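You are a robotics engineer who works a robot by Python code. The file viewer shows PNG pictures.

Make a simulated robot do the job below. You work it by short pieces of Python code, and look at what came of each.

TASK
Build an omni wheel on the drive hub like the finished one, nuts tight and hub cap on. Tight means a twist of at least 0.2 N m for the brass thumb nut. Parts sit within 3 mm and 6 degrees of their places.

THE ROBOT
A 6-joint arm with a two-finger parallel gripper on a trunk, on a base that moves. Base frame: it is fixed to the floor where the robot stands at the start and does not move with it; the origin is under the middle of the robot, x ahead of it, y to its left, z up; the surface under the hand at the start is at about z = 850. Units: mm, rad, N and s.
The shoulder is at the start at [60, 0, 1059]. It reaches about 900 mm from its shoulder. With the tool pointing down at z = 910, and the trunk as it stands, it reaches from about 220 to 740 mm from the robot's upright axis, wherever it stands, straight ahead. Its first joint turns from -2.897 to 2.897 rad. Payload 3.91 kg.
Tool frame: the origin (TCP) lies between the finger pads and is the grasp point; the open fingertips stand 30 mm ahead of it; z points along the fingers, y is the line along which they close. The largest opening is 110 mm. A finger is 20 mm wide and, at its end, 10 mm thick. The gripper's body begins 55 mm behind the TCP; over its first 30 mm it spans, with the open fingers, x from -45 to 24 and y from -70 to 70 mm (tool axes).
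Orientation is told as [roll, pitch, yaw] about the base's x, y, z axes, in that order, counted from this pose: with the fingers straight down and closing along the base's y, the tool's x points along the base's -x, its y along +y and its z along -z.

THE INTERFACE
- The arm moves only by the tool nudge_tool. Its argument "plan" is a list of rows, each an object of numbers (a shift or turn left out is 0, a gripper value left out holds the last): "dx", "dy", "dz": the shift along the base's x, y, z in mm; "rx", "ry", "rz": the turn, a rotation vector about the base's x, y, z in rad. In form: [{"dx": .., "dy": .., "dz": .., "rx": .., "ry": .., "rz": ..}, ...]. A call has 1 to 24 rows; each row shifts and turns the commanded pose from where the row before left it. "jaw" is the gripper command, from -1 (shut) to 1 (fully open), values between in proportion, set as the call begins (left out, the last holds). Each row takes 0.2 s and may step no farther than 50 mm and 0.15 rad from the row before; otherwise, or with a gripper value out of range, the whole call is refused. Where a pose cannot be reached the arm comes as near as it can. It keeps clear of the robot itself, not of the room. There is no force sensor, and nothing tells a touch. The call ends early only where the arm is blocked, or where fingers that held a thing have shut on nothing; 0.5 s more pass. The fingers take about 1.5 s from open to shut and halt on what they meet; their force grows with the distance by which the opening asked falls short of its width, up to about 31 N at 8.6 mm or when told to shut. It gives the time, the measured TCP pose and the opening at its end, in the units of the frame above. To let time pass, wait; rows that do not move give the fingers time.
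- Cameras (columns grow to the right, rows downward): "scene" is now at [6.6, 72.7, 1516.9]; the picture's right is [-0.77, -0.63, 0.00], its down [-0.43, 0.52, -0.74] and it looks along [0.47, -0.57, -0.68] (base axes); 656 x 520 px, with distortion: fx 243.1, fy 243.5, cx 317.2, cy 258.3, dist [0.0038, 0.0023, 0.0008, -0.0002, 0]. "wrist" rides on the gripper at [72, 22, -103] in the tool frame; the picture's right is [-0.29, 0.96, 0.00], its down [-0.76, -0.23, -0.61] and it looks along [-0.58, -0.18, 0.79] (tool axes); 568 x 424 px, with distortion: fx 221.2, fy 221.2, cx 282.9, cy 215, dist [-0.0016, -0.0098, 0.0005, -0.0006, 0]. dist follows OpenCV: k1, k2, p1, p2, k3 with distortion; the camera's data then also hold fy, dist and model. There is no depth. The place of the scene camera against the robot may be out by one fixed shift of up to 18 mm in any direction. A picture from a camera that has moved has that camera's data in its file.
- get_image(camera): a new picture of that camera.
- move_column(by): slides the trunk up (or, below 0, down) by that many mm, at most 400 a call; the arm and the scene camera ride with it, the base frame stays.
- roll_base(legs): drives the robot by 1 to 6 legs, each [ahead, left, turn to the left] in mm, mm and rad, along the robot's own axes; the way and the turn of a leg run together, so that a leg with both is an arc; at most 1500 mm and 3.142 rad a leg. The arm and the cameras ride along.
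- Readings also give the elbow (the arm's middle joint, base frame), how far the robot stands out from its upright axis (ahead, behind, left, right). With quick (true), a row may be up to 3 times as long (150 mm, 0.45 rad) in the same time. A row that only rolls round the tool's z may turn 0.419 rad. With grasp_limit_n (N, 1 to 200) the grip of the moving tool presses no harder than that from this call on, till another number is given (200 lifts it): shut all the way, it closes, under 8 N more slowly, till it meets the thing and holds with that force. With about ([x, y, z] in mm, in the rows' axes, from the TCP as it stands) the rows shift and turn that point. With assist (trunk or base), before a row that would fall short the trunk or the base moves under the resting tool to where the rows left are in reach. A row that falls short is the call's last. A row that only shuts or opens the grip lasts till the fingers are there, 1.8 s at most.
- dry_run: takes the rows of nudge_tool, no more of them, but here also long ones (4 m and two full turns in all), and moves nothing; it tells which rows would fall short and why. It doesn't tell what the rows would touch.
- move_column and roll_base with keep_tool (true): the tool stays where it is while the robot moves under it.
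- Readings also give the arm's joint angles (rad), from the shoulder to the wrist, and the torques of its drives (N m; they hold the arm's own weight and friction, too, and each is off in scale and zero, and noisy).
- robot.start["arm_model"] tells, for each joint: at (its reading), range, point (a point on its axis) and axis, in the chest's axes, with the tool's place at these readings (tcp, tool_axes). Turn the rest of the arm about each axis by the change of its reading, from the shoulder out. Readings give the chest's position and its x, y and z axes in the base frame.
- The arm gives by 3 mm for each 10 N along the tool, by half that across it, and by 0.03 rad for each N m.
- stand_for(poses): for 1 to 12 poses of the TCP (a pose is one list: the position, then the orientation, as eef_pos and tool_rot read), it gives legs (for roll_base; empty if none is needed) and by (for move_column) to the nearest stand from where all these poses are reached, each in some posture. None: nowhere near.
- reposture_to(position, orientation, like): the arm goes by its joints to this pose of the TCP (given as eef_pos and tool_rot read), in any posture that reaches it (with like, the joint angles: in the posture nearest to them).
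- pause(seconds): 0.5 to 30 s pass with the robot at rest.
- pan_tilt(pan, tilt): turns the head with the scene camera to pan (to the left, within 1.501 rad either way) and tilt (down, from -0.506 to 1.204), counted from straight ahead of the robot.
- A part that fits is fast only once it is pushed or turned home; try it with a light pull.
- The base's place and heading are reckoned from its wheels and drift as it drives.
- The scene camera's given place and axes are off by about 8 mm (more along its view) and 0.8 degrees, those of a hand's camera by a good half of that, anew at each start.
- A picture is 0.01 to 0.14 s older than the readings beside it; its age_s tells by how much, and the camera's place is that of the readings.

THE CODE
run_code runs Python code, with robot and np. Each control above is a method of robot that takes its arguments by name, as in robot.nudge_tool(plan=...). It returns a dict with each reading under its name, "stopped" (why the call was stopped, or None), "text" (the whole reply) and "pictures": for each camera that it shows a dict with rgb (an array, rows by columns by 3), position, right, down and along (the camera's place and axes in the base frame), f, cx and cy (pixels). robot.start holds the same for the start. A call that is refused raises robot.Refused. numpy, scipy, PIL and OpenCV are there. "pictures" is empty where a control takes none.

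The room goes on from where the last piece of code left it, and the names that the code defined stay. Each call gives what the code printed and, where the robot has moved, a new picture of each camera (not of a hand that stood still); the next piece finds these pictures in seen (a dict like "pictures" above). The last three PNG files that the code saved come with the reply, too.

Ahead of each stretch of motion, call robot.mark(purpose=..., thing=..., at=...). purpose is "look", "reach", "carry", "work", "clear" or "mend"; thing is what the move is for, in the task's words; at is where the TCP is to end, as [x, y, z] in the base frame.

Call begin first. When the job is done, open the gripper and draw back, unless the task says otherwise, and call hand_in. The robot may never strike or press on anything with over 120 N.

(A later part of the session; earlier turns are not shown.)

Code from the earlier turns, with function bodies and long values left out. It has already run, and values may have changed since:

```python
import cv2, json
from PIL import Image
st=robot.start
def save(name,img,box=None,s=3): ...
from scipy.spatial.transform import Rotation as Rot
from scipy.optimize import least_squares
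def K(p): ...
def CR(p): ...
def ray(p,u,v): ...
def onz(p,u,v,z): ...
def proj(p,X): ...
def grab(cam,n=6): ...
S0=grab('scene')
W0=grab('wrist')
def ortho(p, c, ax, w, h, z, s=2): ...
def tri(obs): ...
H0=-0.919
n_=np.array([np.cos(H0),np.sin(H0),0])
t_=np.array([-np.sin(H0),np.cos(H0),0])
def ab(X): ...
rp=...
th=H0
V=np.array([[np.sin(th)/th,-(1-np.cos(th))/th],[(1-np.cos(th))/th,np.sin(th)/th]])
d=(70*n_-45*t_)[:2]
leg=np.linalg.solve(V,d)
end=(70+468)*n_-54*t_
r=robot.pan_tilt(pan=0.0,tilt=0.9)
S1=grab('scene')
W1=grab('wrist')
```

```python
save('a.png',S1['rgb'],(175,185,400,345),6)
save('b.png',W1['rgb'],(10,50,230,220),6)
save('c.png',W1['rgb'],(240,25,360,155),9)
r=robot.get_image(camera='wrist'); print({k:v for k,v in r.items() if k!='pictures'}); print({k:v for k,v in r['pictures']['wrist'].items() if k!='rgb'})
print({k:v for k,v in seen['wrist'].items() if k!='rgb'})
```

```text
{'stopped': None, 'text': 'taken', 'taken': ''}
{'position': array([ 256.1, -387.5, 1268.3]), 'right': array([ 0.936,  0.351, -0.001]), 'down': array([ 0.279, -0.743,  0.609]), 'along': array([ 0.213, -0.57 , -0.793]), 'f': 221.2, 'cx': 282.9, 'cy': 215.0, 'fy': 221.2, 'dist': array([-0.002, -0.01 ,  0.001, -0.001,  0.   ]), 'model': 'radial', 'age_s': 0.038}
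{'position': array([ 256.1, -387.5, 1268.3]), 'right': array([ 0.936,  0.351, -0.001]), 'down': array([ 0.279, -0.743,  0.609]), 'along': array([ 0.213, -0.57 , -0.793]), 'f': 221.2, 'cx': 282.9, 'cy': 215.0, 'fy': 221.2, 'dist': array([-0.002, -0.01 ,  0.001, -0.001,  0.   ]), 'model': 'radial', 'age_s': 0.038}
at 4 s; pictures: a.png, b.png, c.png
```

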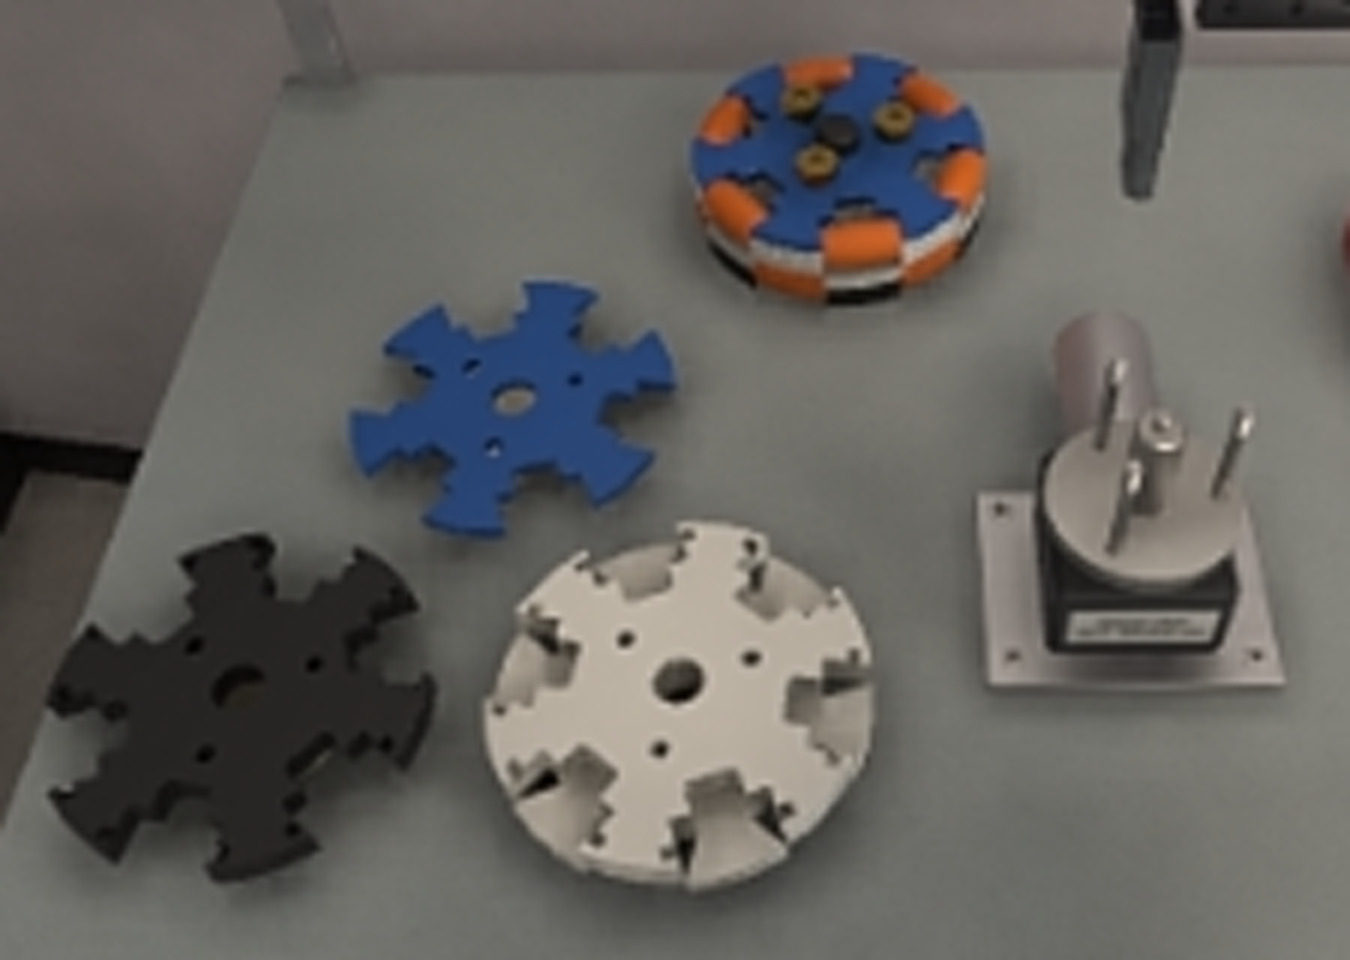

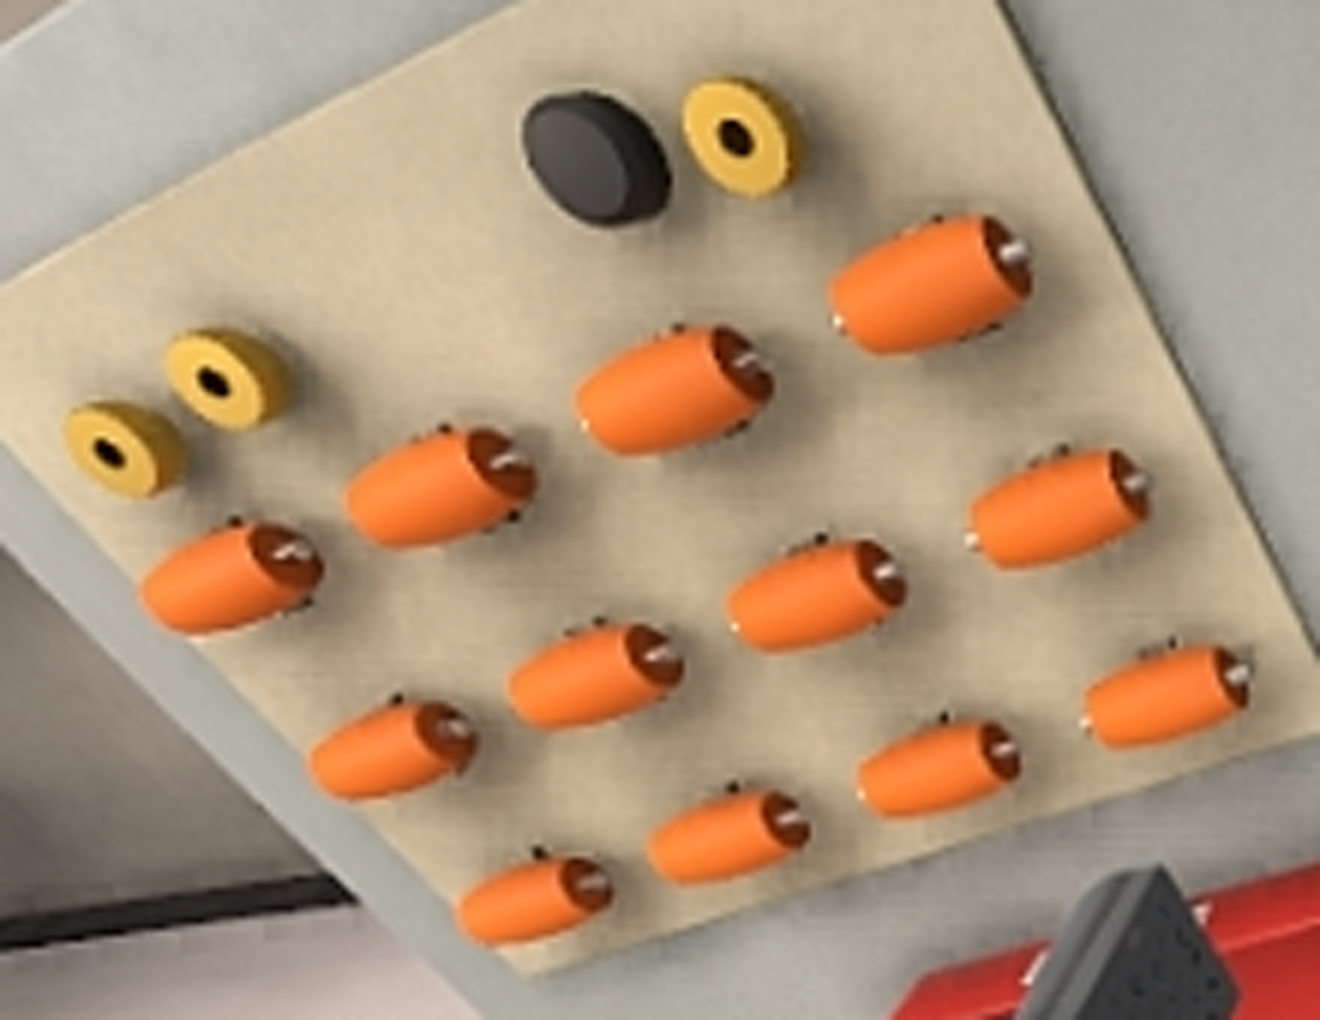

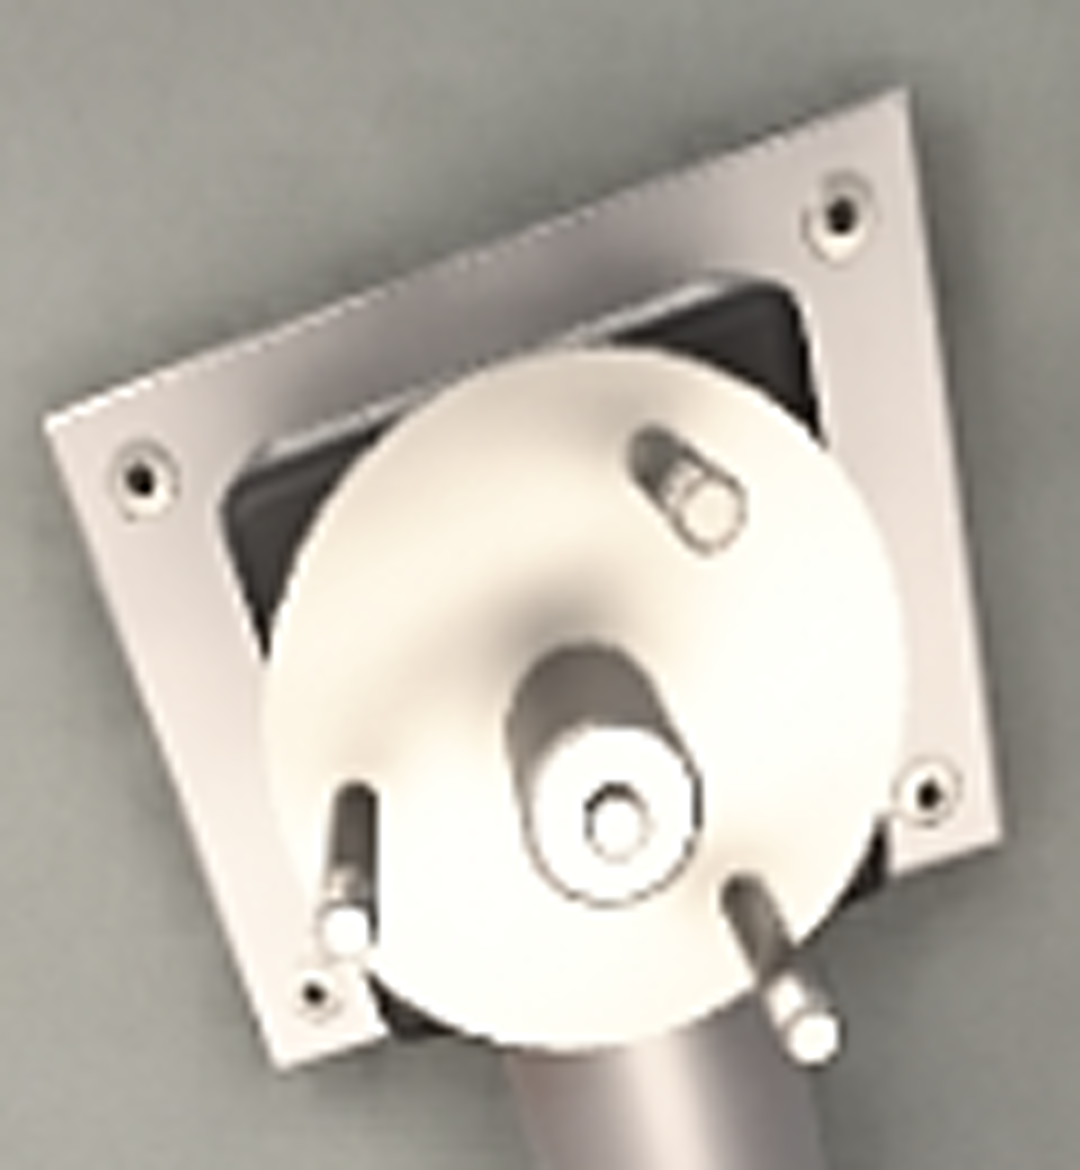

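```python
R0=np.diag([-1.,1,-1])
def Rtool(rpy): return Rot.from_euler('xyz',rpy).as_matrix()@R0
def orth(M):
    U,_,Vt=np.linalg.svd(M); return U@Vt
for W in (W0,W1):
    R=Rtool(W['r']['tool_rot']); print(R.T@(W['position']-np.array(W['r']['eef_pos']))); print((R.T@CR(W)).T.round(4).tolist())
def tool2w(r,X): return np.array(r['eef_pos'])+np.atleast_2d(X)@Rtool(r['tool_rot']).T
pts=[[x,y,z] for y in (-55,55) for x in (-10,10) for z in (30,0)]
uv=proj(W1,tool2w(W1['r'],pts))
for a,b in zip(pts,uv): print(a,b)
def show(name,img,box,s,pts=None,lines=None,gain=1,gamma=1,grid=0):
    if box is None: box=(0,0,img.shape[1],img.shape[0])
    im=img[box[1]:box[3],box[0]:box[2]].astype(np.float32)
    im=255*np.clip(im/255*gain,0,1)**gamma
    im=np.clip(cv2.resize(im,None,fx=s,fy=s,interpolation=cv2.INTER_CUBIC),0,255).astype(np.uint8).copy()
    f=lambda q:(np.asarray(q)-box[:2]+.5)*s-.5
    if grid:
        for u in range(-(-box[0]//grid)*grid,box[2],grid):
            x=int(f([u,0])[0]); cv2.line(im,(x,0),(x,10),(0,255,255),1); cv2.putText(im,str(u),(x-12,22),0,.4,(0,255,255),1)
            for v in range(-(-box[1]//grid)*grid,box[3],grid):
                y=int(f([0,v])[1]); cv2.circle(im,(x,y),1,(0,255,255),-1)
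        for v in range(-(-box[1]//grid)*grid,box[3],grid):
            y=int(f([0,v])[1]); cv2.line(im,(0,y),(10,y),(0,255,255),1); cv2.putText(im,str(v),(12,y+4),0,.4,(0,255,255),1)
    if lines is not None:
        for L in lines: cv2.polylines(im,[(f(L)*16).astype(np.int32)],False,(0,255,0),1,cv2.LINE_AA,4)
    if pts is not None:
        for q in f(np.array(pts).reshape(-1,2)): cv2.circle(im,(int(q[0]*16),int(q[1]*16)),28,(255,0,0),-1,cv2.LINE_AA,4)
    if name: Image.fromarray(im).save(name)
    return im
show('a.png',W1['rgb'],(350,125,480,250),8,uv,grid=10);show('b.png',W1['rgb'],(120,175,240,300),8,uv,grid=10);show('c.png',W0['rgb'],(350,125,480,250),8,uv,grid=10);
```

```text
[  72.877   22.777 -103.977]
[[-0.292, 0.9564, 0.0002], [-0.7593, -0.2317, -0.608], [-0.5815, -0.1777, 0.7939]]
[  73.576   21.389 -105.453]
[[-0.289, 0.9574, 0.0004], [-0.7585, -0.2287, -0.6103], [-0.5841, -0.1767, 0.7921]]
[-10, -55, 30] [219.079 212.651]
[-10, -55, 0] [208.656 240.045]
[10, -55, 30] [206.272 191.236]
[10, -55, 0] [192.674 217.213]
[-10, 55, 30] [365.832 175.357]
[-10, 55, 0] [381.387 199.907]
[10, 55, 30] [363.57  147.844]
[10, 55, 0] [380.253 169.177]
at 4 s; pictures: a.png, b.png, c.png
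```

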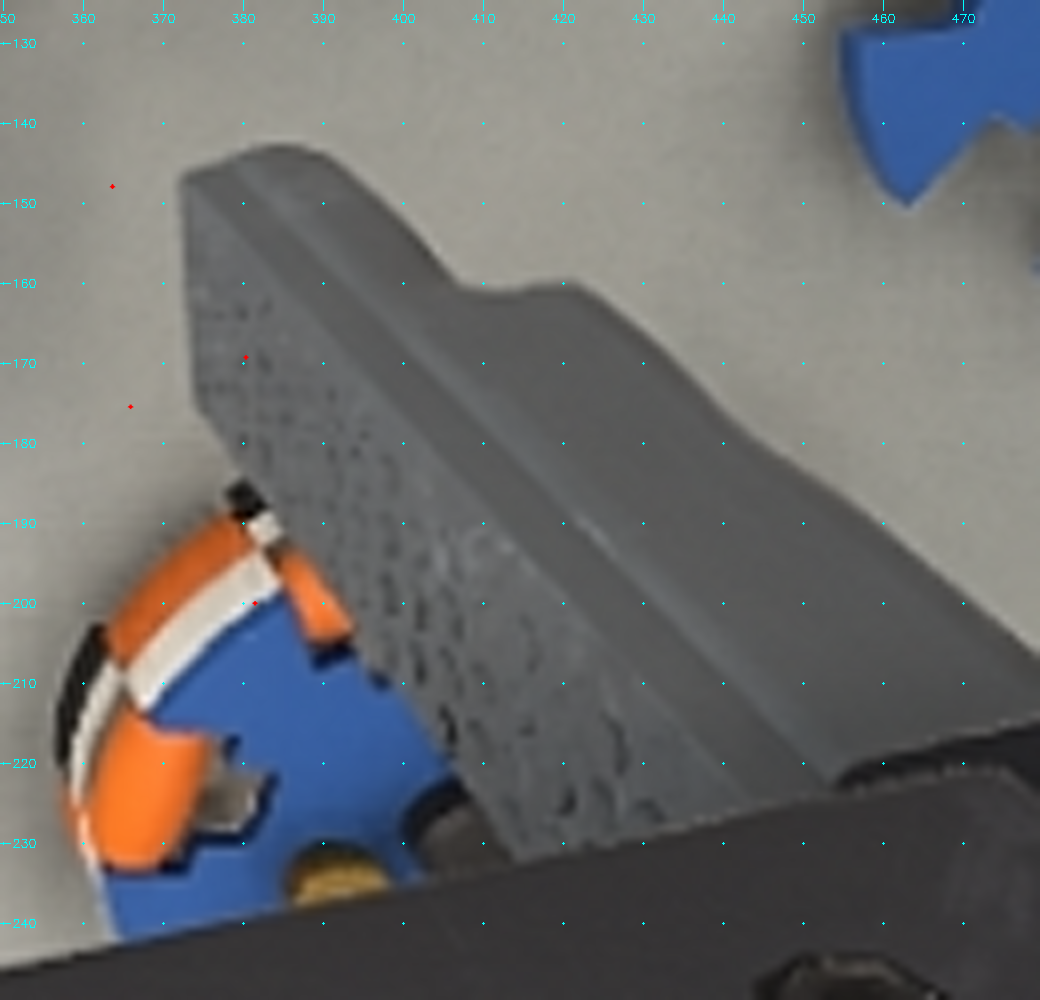

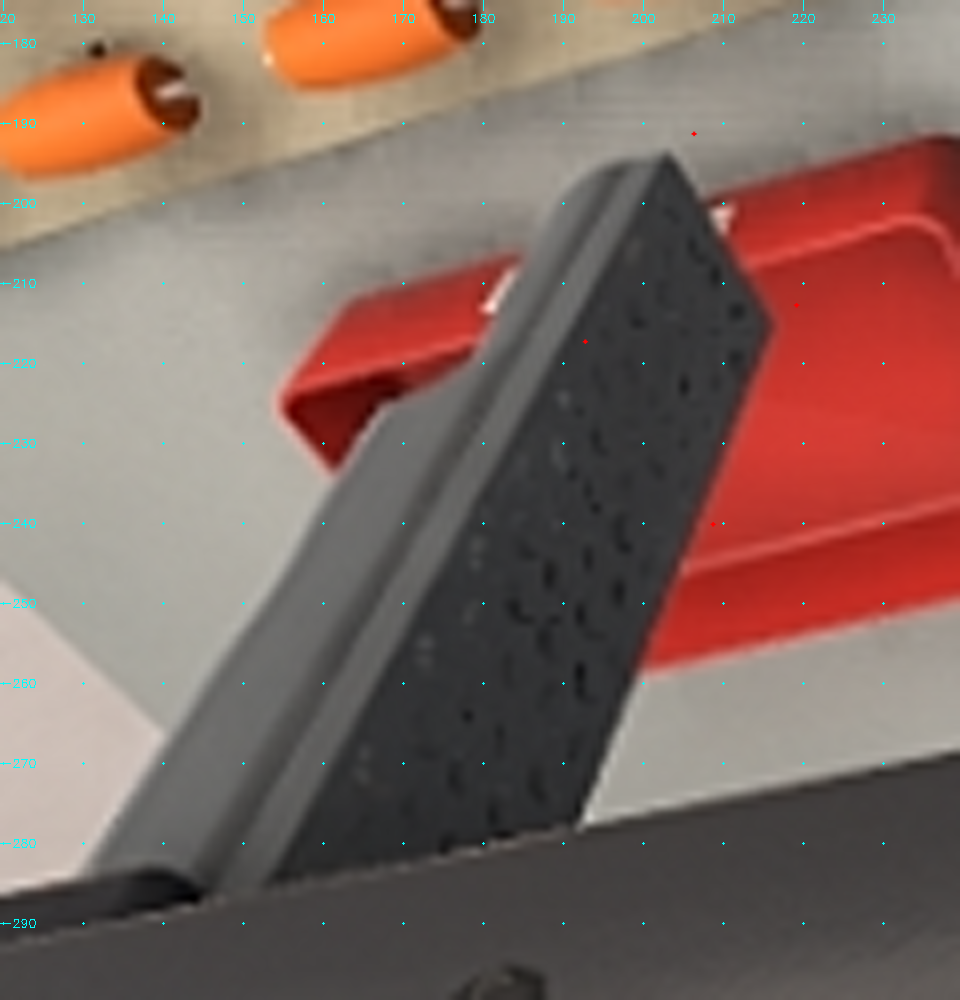

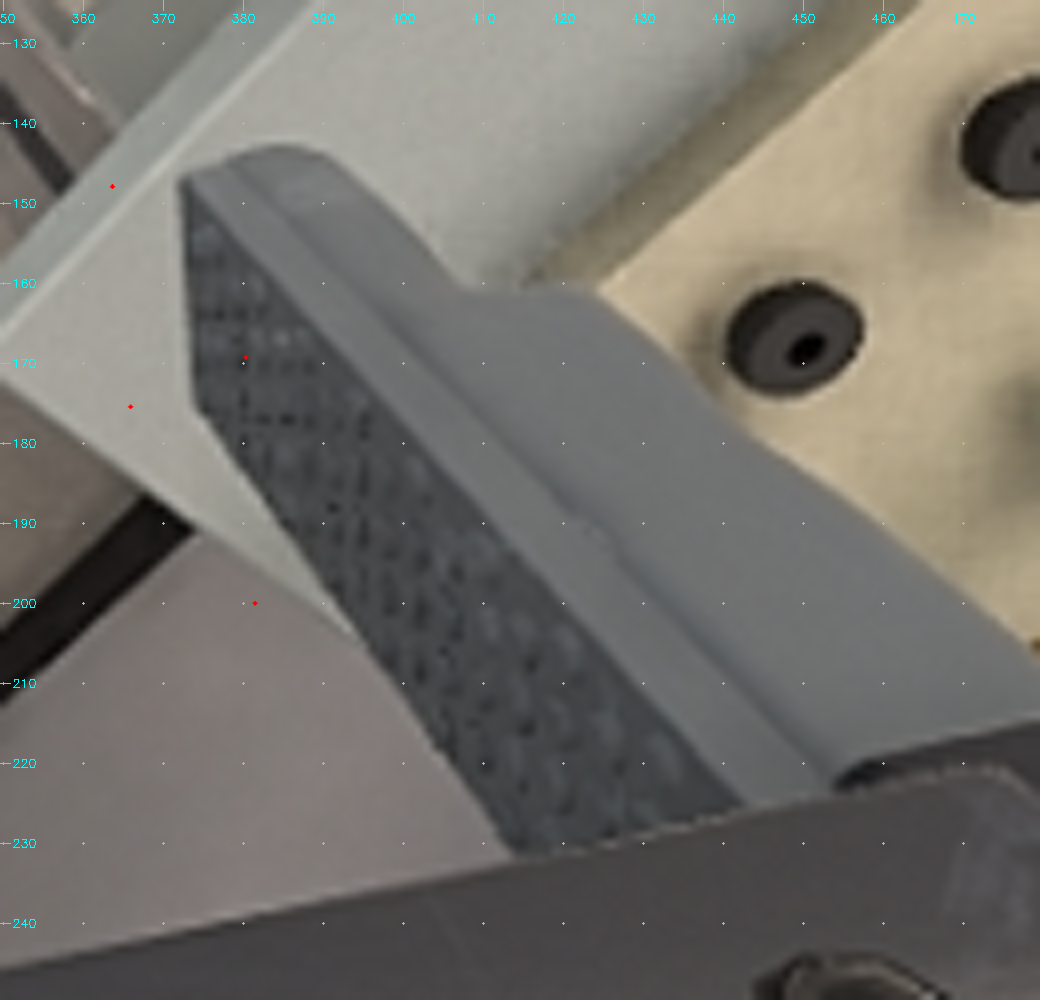

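```python
Cn_R=orth(np.mean([Rtool(W['r']['tool_rot']).T@CR(W) for W in (W0,W1)],0)); Cn_t=np.array([72.,22,-103])
WI={k:W1[k] for k in ('f','fy','cx','cy','dist')}
def mkcam(R,t,I=WI,rgb=None):
    p=dict(I); p['position']=np.array(t,float); p['right'],p['down'],p['along']=R.T
    if rgb is not None: p['rgb']=rgb
    return p
FP=[([10,55,30],(372.1,146.5)),([-10,55,30],(374.0,175.3)),([10,-55,30],(202.9,193.5)),([-10,-55,30],(216.6,215.4))]
FL=[((10,55),(444,225)),((-10,55),(414,232)),((10,-55),(152,286)),((-10,-55),(192,278))]
def fres(x,hw=10):
    c=mkcam(Rot.from_rotvec(x[3:6]).as_matrix()@Cn_R,Cn_t+x[:3]); o=[]
    for X,uv in FP: o+=list((proj(c,np.array(X)*[hw/10,1,1])[0]-uv)/.3)
    for (a,b),uv in FL:
        q=proj(c,[[a*hw/10,b,0],[a*hw/10,b,-40]]); d=q[1]-q[0]; d/=np.linalg.norm(d); e=np.array(uv)-q[0]; o.append((d[0]*e[1]-d[1]*e[0])/.6)
    return np.array(o)
s=least_squares(lambda x:np.r_[fres(x,x[6]),x[:3]/6,x[3:6]/.006,(x[6]-10)/.5],np.r_[np.zeros(6),10]); print(s.x,s.fun)
print(np.sqrt(np.diag(np.linalg.inv(s.jac.T@s.jac))))
HE=s.x[:6].copy()
AM=st['arm_model']
def fk(r):
    q=np.array(r['joint angles']); P=np.array(AM['tcp'],float); R=np.array(AM['tool_axes'],float).T
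    for i in range(6,-1,-1):
        a=np.array(AM['axis'][i]); 
        if not a.any(): continue
        Q=Rot.from_rotvec(a/np.linalg.norm(a)*(q[i]-AM['at'][i])).as_matrix(); P=AM['point'][i]+Q@(P-AM['point'][i]); R=Q@R
    C=np.array(r['chest axes']).T
    return np.array(r['chest position'])+C@P, Rot.from_matrix(orth(C@R@R0)).as_euler('xyz')
print(fk(W1['r']),fk(st))
def wc(W,he=None):
    he=HE if he is None else he
    R=Rtool(W['r']['tool_rot']); return mkcam(R@Rot.from_rotvec(he[3:6]).as_matrix()@Cn_R,np.array(W['r']['eef_pos'])+R@(Cn_t+he[:3]),WI,W['rgb'])
c0,c1=wc(W0),wc(W1)
print('screw',tri([(c0,44.5,84),(c1,333.1,48.4)]),tri([(c0,41.5,131),(c1,342.7,112.8)]))
print('white',tri([(c0,141.5,132),(S1,288,298)]))
print('black',tri([(c0,253.6,194.5),(S1,214.3,298.7)]))
print('blue',tri([(c1,516,108),(S1,260.3,251)]))
```

```text
[-3.528 -3.567  6.529 -0.003  0.007 -0.001  9.74 ] [ 0.286 -0.541 -0.094  0.163  0.215 -0.568 -0.392  0.536 -0.812  0.451  0.495 -0.184 -0.588 -0.595  1.088 -0.508  1.133 -0.087 -0.519]
[0.358 0.443 0.365 0.002 0.003 0.002 0.096]
(array([ 281.648, -458.288, 1163.134]), array([ 0.   ,  0.002, -0.918])) (array([ 465.774,   -9.56 , 1162.733]), array([ 0.,  0., -0.]))
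screw (array([ 326.421, -367.014,  856.968]), [1.3378953157547018, 1.337895315754756]) (array([ 382.905, -439.339,  855.959]), [0.5972299736987159, 0.5972299736987884])
white (array([ 434.696, -249.147,  871.868]), [6.436471402102647, 6.436471402102649])
black (array([ 615.795, -118.136,  855.979]), [5.727828410921207, 5.727828410921156])
blue (array([ 633.301, -326.426,  869.231]), [6.517568777744768, 6.517568777744449])
at 4 s; pictures: none, as the robot has not moved
```

```python
class G: pass
g=G(); g.p=np.array([283.4,-458.85,1162.75]); g.R=Rtool([0.0,0.0,-0.919]); g.yaw=-0.919; g.log=[]; g.r=W1['r']
VIEWS={'W1':W1}; W1['cmd']=(g.p.copy(),g.yaw)
def jaw_of(w): return float(np.clip(w/55-1,-1,1))
def rows_for(way,v=35,w=0.14,nmin=1):
    # way: list of (x,y,z,yaw); smooth polyline timing
    P=np.array([np.r_[g.p,g.yaw]]+[np.array(q,float) for q in way])
    seg=np.diff(P,axis=0); L=np.maximum(np.linalg.norm(seg[:,:3],axis=1)/v,np.abs(seg[:,3])/w)
    rows=[]
    for k,(sg,l) in enumerate(zip(seg,L)):
        n=max(nmin,int(np.ceil(l-1e-6)))
        wts=np.ones(n)
        if n>=3:
            if k==len(seg)-1: wts=np.r_[wts,0.4]
            if k==0: wts=np.r_[0.5,wts]
        wts/=wts.sum()
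        for a in wts: rows.append(dict(dx=float(sg[0]*a),dy=float(sg[1]*a),dz=float(sg[2]*a),rz=float(sg[3]*a)))
    return rows,P[-1]
def send(rows,jaw=None,quiet=False,**kw):
    for i in range(0,len(rows),24):
        part=rows[i:i+24]; a=dict(kw)
        if jaw is not None: a['jaw']=jaw
        r=robot.nudge_tool(plan=part,**a)
        for q in part:
            g.p=g.p+[q.get('dx',0),q.get('dy',0),q.get('dz',0)]; g.yaw+=q.get('rz',0)
        g.r={k:v for k,v in r.items() if k!='pictures'}; g.log.append((g.p.copy(),g.yaw,g.r))
        if not quiet or r['stopped']: print('t',r['time'],'cmd',g.p.round(1),round(g.yaw,3),'meas',r['eef_pos'],r['tool_rot'],'d',(r['eef_pos']-g.p).round(1),'w',r['grip_width'],'tq',r['joint torques'],'q7',r['joint angles'][6])
        if r['stopped']: print('STOPPED',r['text']); raise RuntimeError(r['stopped'])
    return r
def go(*way,v=35,w=0.14,jaw=None,nmin=1,**kw):
    rows,_=rows_for(way,v,w,nmin); return send(rows,jaw,**kw)
def view(name,n=6):
    W=grab('wrist',n); W['r']=g.r; W['cmd']=(g.p.copy(),g.yaw); VIEWS[name]=W; return W
robot.mark(purpose='reach',thing='black plate',at=[612,-116,905])
go((370,-368,1100,-0.82)); W2=view('W2')
go((495,-238,1050,-0.68)); W3=view('W3')
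go((612,-116,985,-0.545)); W4=view('W4')
print(g.r['text'])
save('a.png',W2['rgb'],None,2.5);save('b.png',W3['rgb'],None,2.5);save('c.png',W4['rgb'],None,2.5)
for W in (W2,W3,W4):
    R=Rtool(W['r']['tool_rot']); print(R.T@(W['position']-np.array(W['r']['eef_pos'])),fk(W['r'])[0]-W['cmd'][0],fk(W['r'])[1])
```

```text
t 6.9 cmd [ 370. -368. 1100.] -0.82 meas [367.9, -368.9, 1102.2] [-0.003, 0.002, -0.823] d [-2.1 -0.9  2.2] w 110.2 tq [1.32, -11.57, -0.06, -6.44, -0.02, -0.03, 0.25] q7 0.19
t 8.8 cmd [ 495. -238. 1050.] -0.68 meas [494.0, -239.1, 1051.3] [0.0, 0.006, -0.686] d [-1.  -1.1  1.3] w 110.2 tq [2.16, -14.83, -0.22, -6.17, 0.06, -0.03, 0.15] q7 0.447
t 10.8 cmd [ 612. -116.  985.] -0.545 meas [610.4, -115.9, 986.9] [-0.001, 0.004, -0.547] d [-1.6  0.1  1.9] w 110.2 tq [1.56, -20.29, -0.41, -5.76, 0.07, -0.06, 0.21] q7 0.569
time: 10.8
eef_pos: [610.4, -115.9, 986.9]
tool_rot: [-0.001, 0.004, -0.547]
grip_width: 110.2
joint angles: [-0.941, 0.855, 0.0, 1.016, 0.002, 1.272, 0.569]
joint torques: [1.56, -20.29, -0.41, -5.76, 0.07, -0.06, 0.21]
elbow: [296.8, -124.5, 1319.4]
joints allow a turn about the tool's z of: [2.443, -3.491]
trunk travel left (down, up): [-499.0, 91.0]
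robot x, y, heading: [6.6, -78.3, -0.917]
stands out: [448.0, 296.0, 529.0, 296.0]
chest position: [7.9, -82.4, 1058.6]
chest axes: [[0.6073, -0.7945, -0.0005], [0.7945, 0.6073, -0.0016], [0.0016, 0.0006, 1.0]]
head pan, tilt: [0.0, 0.901]
[  71.808   22.046 -103.323] [-3.095 -0.893  2.019] [-0.003  0.004 -0.824]
[  73.585   21.56  -103.56 ] [-2.593 -0.252  1.505] [-0.     0.005 -0.685]
[  72.279   22.166 -102.334] [-1.835 -0.71   1.696] [-0.     0.003 -0.547]
at 11 s; pictures: scene, wrist, a.png, b.png, c.png
```

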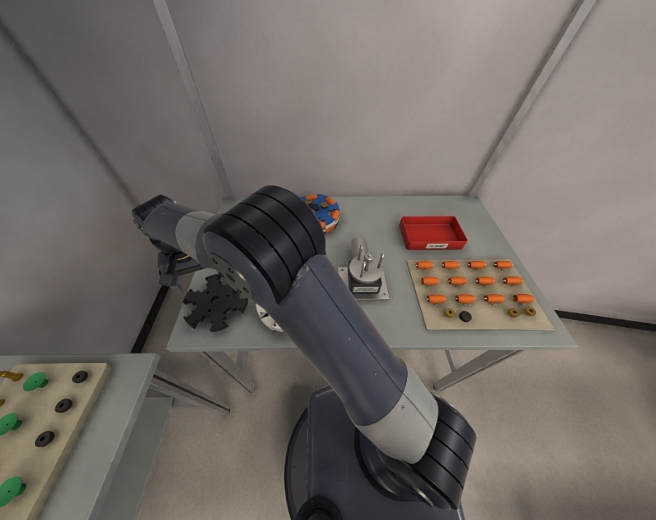

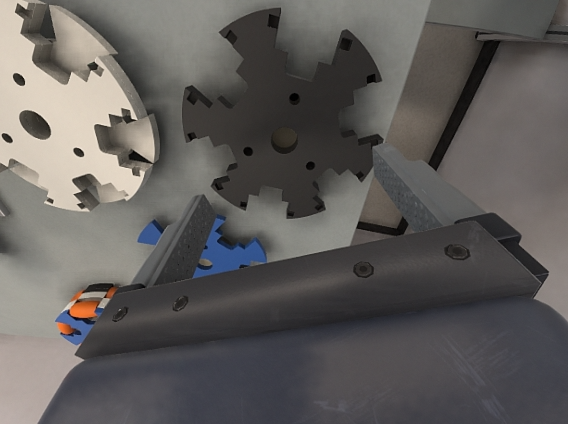

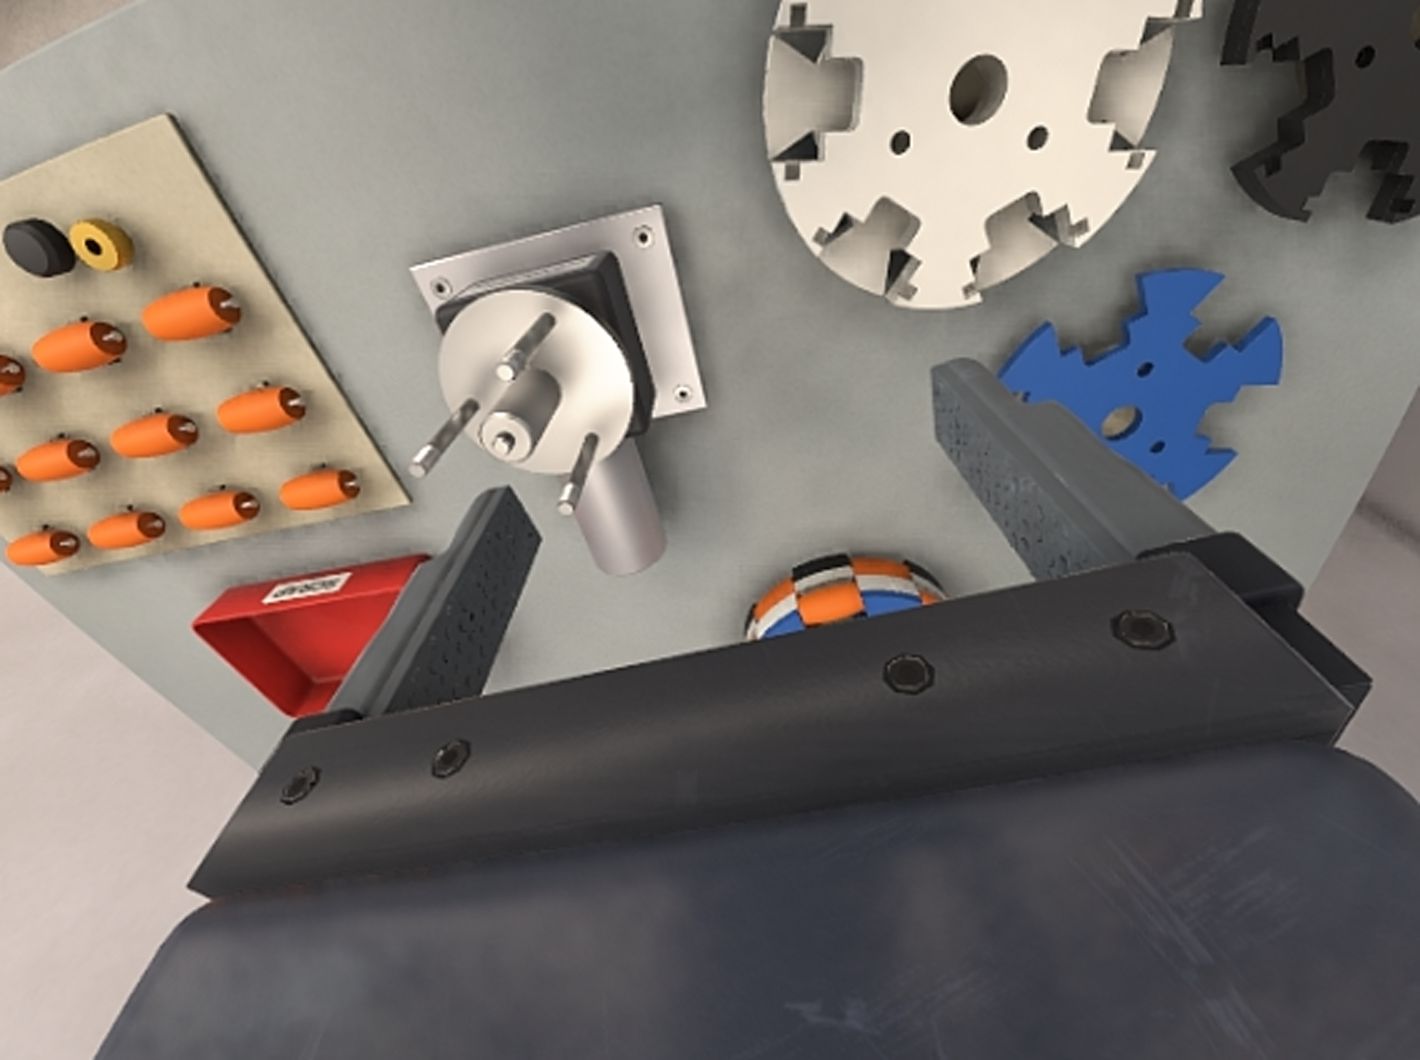

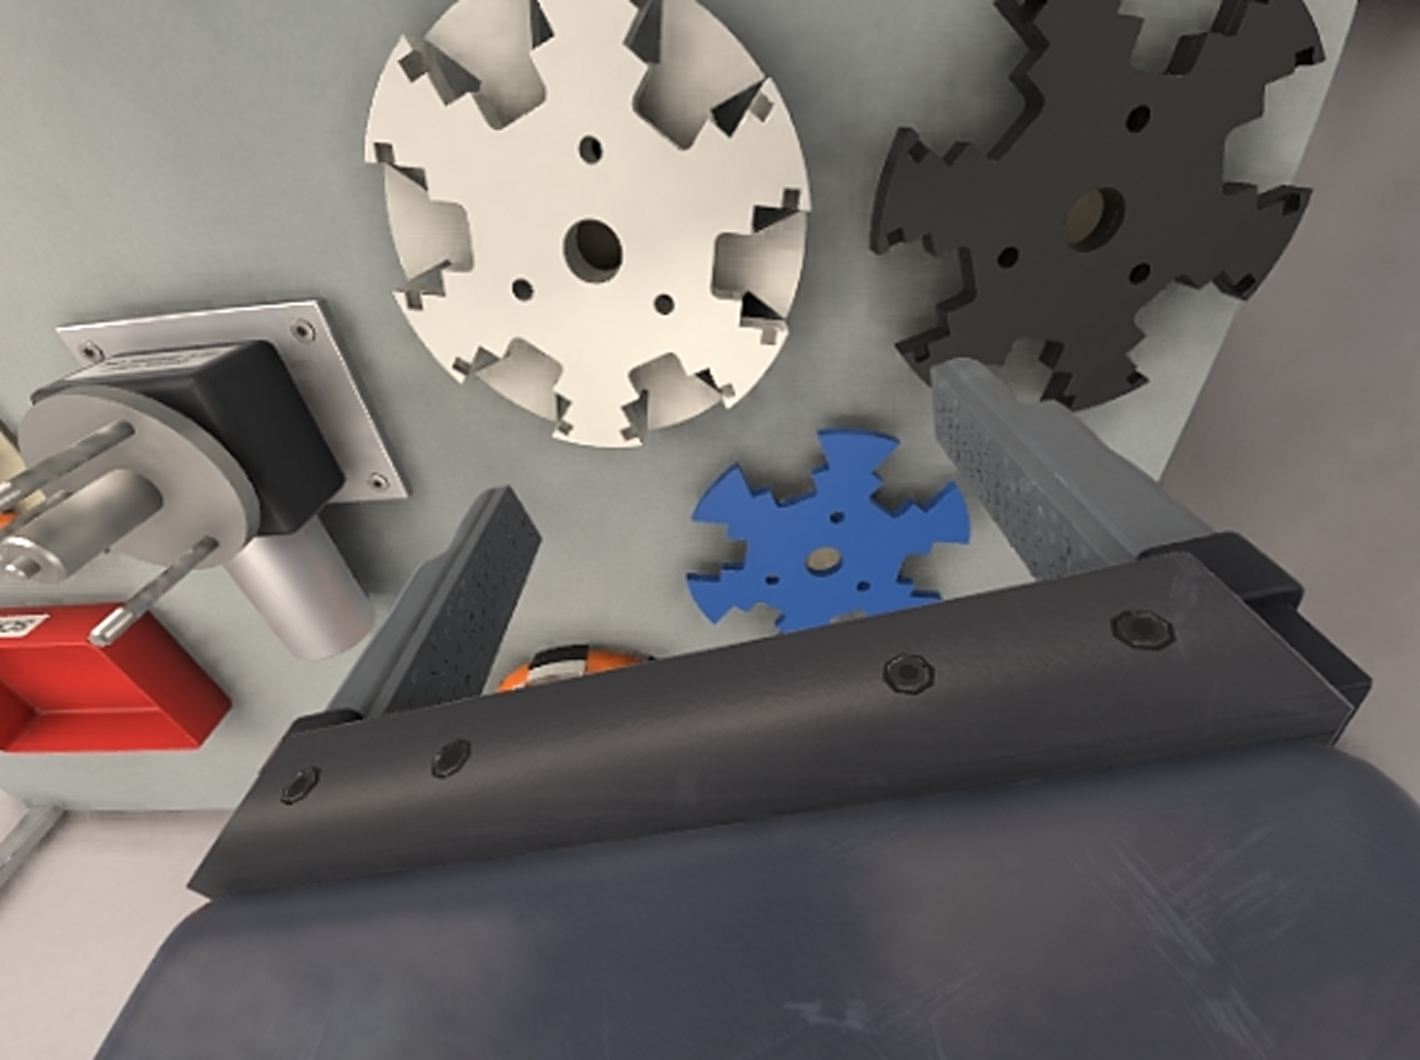

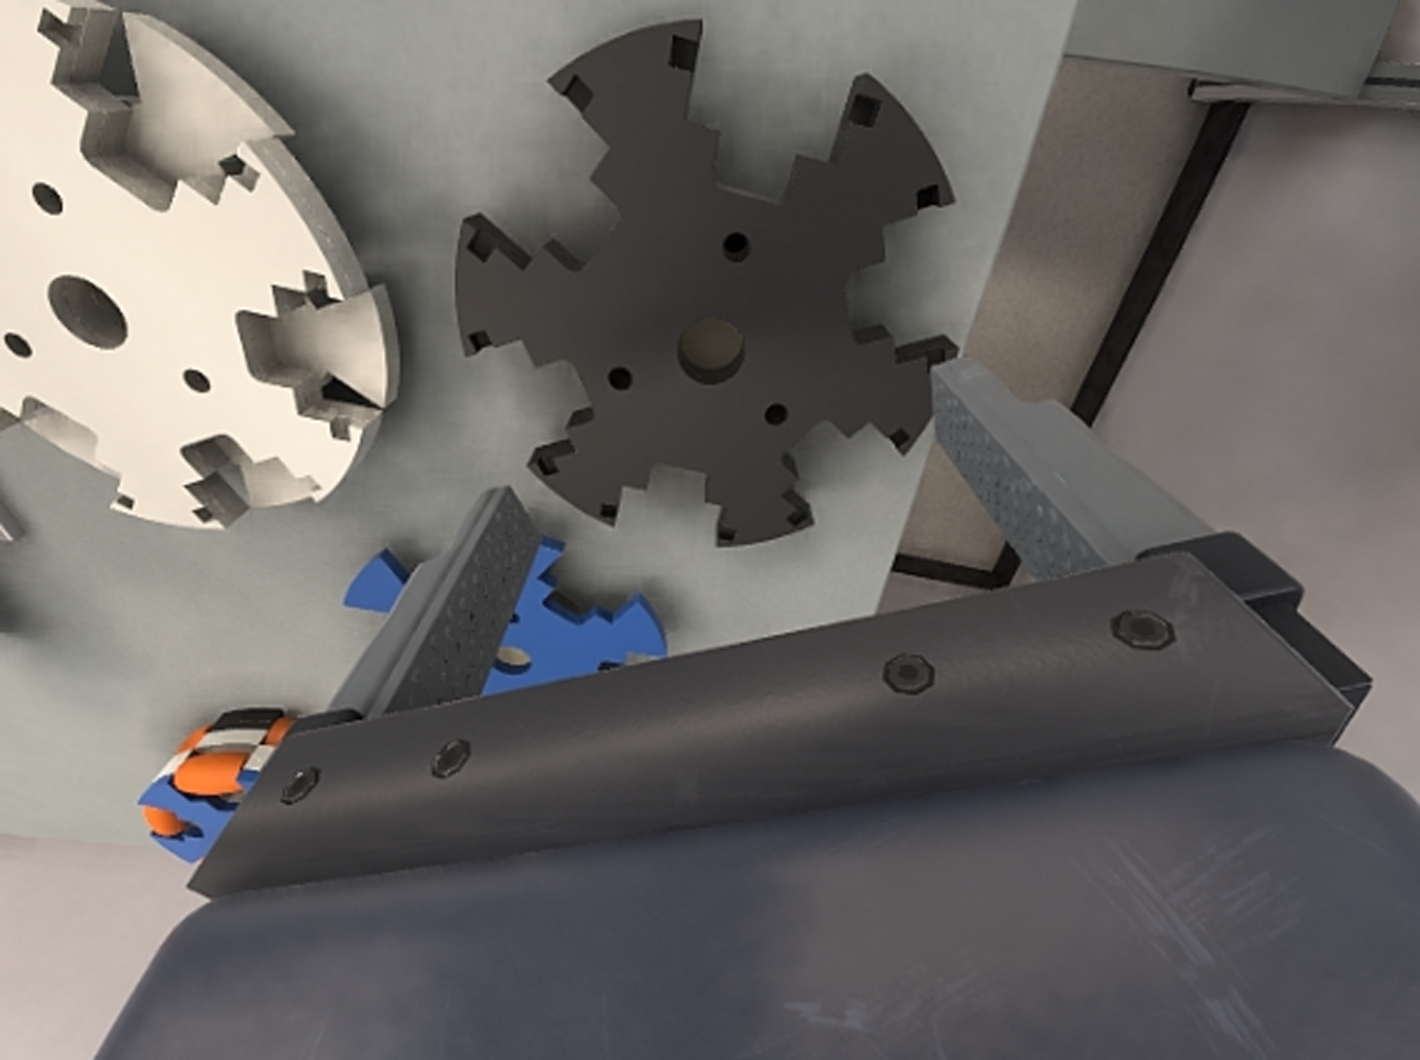

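```python
VIEWS['W0']=W0
raw={'W1':dict(A=(833,122),B=(858,283),C=(640,195),D=(688,339),cA=(851,87),cB=(878,296),cC=(612,180),bc=(1290,271),b1=(1316,211),b2=(1233,305),b3=(1326,295),n1=(332,183),m1=(402,47),m2=(588,427),s1=(797,204),s2=(826,350),s3=(696,321),pin=(771,291)),
'W2':dict(A=(644,237),B=(683,393),C=(441,288),cA=(660,204),cB=(706,408),cC=(411,268),bc=(1121,423),b1=(1145,370),b3=(1157,447),wc=(978,90),w2=(900,142),w3=(1038,137),k2=(1365,57),n1=(93,247),m1=(167,114),m2=(411,504),s1=(506,372),s2=(566,508),s3=(417,468),pin=(503,445)),
'W3':dict(A=(302,330),B=(379,482),C=(90,352),cA=(315,300),cB=(408,497),cC=(57,329),wc=(593,251),w1=(591,149),w2=(522,290),w3=(664,304),kc=(1094,219),k1=(1138,118),k2=(1008,257),k3=(1140,273),bc=(824,561),b1=(837,517),b2=(772,580),b3=(864,586),s2=(98,638),pin=(15,572)),
'W4':dict(wc=(88,312),w1=(47,198),w2=(18,345),w3=(197,380),kc=(711,351),k1=(736,247),k2=(620,378),k3=(776,414),bc=(513,660))}
OBS={v:{k:(np.array(q)+.5)/2.5-.5 for k,q in d.items()} for v,d in raw.items()}
OBS['W0']={k:(np.array(q)+.5)/4-.5+[0,30] for k,q in dict(wc=(568,410),w1=(607,345),w2=(474,388),w3=(619,493),kc=(1017,660),k1=(1064,616),k2=(944,645),k3=(1039,716),b2=(628,778),A=(178,216),B=(166,406),cA=(222,200),cB=(203,444)).items()}
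def tpose(W):
    # average of the two noisy readings (tool pose, camera pose)
    R1=Rtool(W['r']['tool_rot']); p1=np.array(W['r']['eef_pos'])
    R2=orth(CR(W))@Cn_R.T; R=orth(R1+R2); p2=W['position']-R@np.array([72.4,22,-103.3])
    return R,(p1+p2)/2
def camof(W,he=None,d=None):
    he=HE if he is None else he
    if 'tp' not in W: W['tp']=tpose(W)
    R,p=W['tp']
    if d is None: d=W.get('d',np.zeros(6))
    R=Rot.from_rotvec(d[3:]).as_matrix()@R; p=p+d[:3]
    return mkcam(R@Rot.from_rotvec(he[3:6]).as_matrix()@Cn_R,p+R@(Cn_t+he[:3]),WI,W['rgb'])
names=sorted({k for d in OBS.values() for k in d}); vs=list(OBS)
X0=np.array([tri([(camof(VIEWS[v]),*OBS[v][k]) for v in vs if k in OBS[v]])[0] for k in names])
def res(x):
    he=x[:6]; D=x[7:7+6*len(vs)].reshape(-1,6); X=x[7+6*len(vs):].reshape(-1,3); o=[fres(he,x[6]),he[:3]/6,he[3:]/.006,[(x[6]-10)/.5]]
    for v,d in zip(vs,D):
        c=camof(VIEWS[v],he,d); ks=list(OBS[v]); o.append(((proj(c,X[[names.index(k) for k in ks]])-np.array([OBS[v][k] for k in ks]))/.35).ravel())
        o.append(d/(np.array([5,5,.6,.002,.002,.01]) if v=='W0' else np.array([.6,.6,.6,.002,.002,.002])))
    return np.concatenate(o)
s=least_squares(res,np.r_[HE,10,np.zeros(6*len(vs)),X0.ravel()],x_scale='jac',loss='soft_l1'); sd=np.sqrt(np.diag(np.linalg.inv(s.jac.T@s.jac)))
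print(s.x[:7].round(4).tolist(),sd[:7],np.sqrt(np.mean(s.fun**2)))
for v,d in zip(vs,s.x[7:7+6*len(vs)].reshape(-1,6)): print(v,d); VIEWS[v]['d']=d
PT=dict(zip(names,s.x[7+6*len(vs):].reshape(-1,3)))
for k in names: print(k,PT[k])
HE=s.x[:6].copy()
Image.fromarray(ortho(camof(W3),PT['wc'],0,200,200,PT['wc'][2],6)).save('a.png')
im=ortho(camof(W4),PT['kc'],0,200,200,PT['kc'][2],6); Image.fromarray((255*(im/255)**.6).astype(np.uint8)).save('b.png')
show('c.png',W2['rgb'],(155,100,275,220),10,grid=10);
```

```text
[-3.6791, -3.0101, 6.575, -0.0001, 0.0076, 0.0017, 9.7249] [0.369 0.339 0.356 0.002 0.003 0.002 0.109] 0.455721914342298
W1 [-0.081 -0.354 -0.25  -0.001  0.    -0.001]
W2 [ 0.029  0.014 -0.065  0.     0.    -0.   ]
W3 [ 0.078  0.848  0.281  0.    -0.     0.   ]
W4 [-0.008 -0.233  0.173 -0.     0.001  0.   ]
W0 [-1.295  1.268 -0.128 -0.    -0.     0.002]
A [ 324.241 -367.549  856.813]
B [ 381.089 -440.08   856.287]
C [ 228.615 -442.753  857.187]
D [ 210.938 -197.714 1901.169]
b1 [ 625.174 -297.368  868.716]
b2 [ 622.713 -359.828  868.992]
b3 [ 678.842 -330.223  867.884]
bc [ 643.297 -329.051  866.624]
cA [ 326.018 -349.311  853.97 ]
cB [ 399.373 -443.303  853.147]
cC [ 209.839 -441.169  853.625]
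k1 [590.461 -83.118 877.995]
k2 [ 588.409 -145.42   878.031]
k3 [ 643.222 -115.828  878.227]
kc [ 607.476 -114.577  877.416]
m1 [  82.639 -419.793  851.176]
m2 [ 233.295 -611.615  851.411]
n1 [  53.635 -498.35   869.454]
pin [ 304.665 -441.426  990.654]
s1 [ 299.628 -406.03   997.545]
s2 [ 338.174 -455.301  996.895]
s3 [ 276.035 -464.056  996.788]
w1 [ 418.592 -211.591  889.358]
w2 [ 416.322 -274.301  888.782]
w3 [ 471.363 -244.556  888.98 ]
wc [ 435.262 -243.428  888.62 ]
at 11 s; pictures: a.png, b.png, c.png
```

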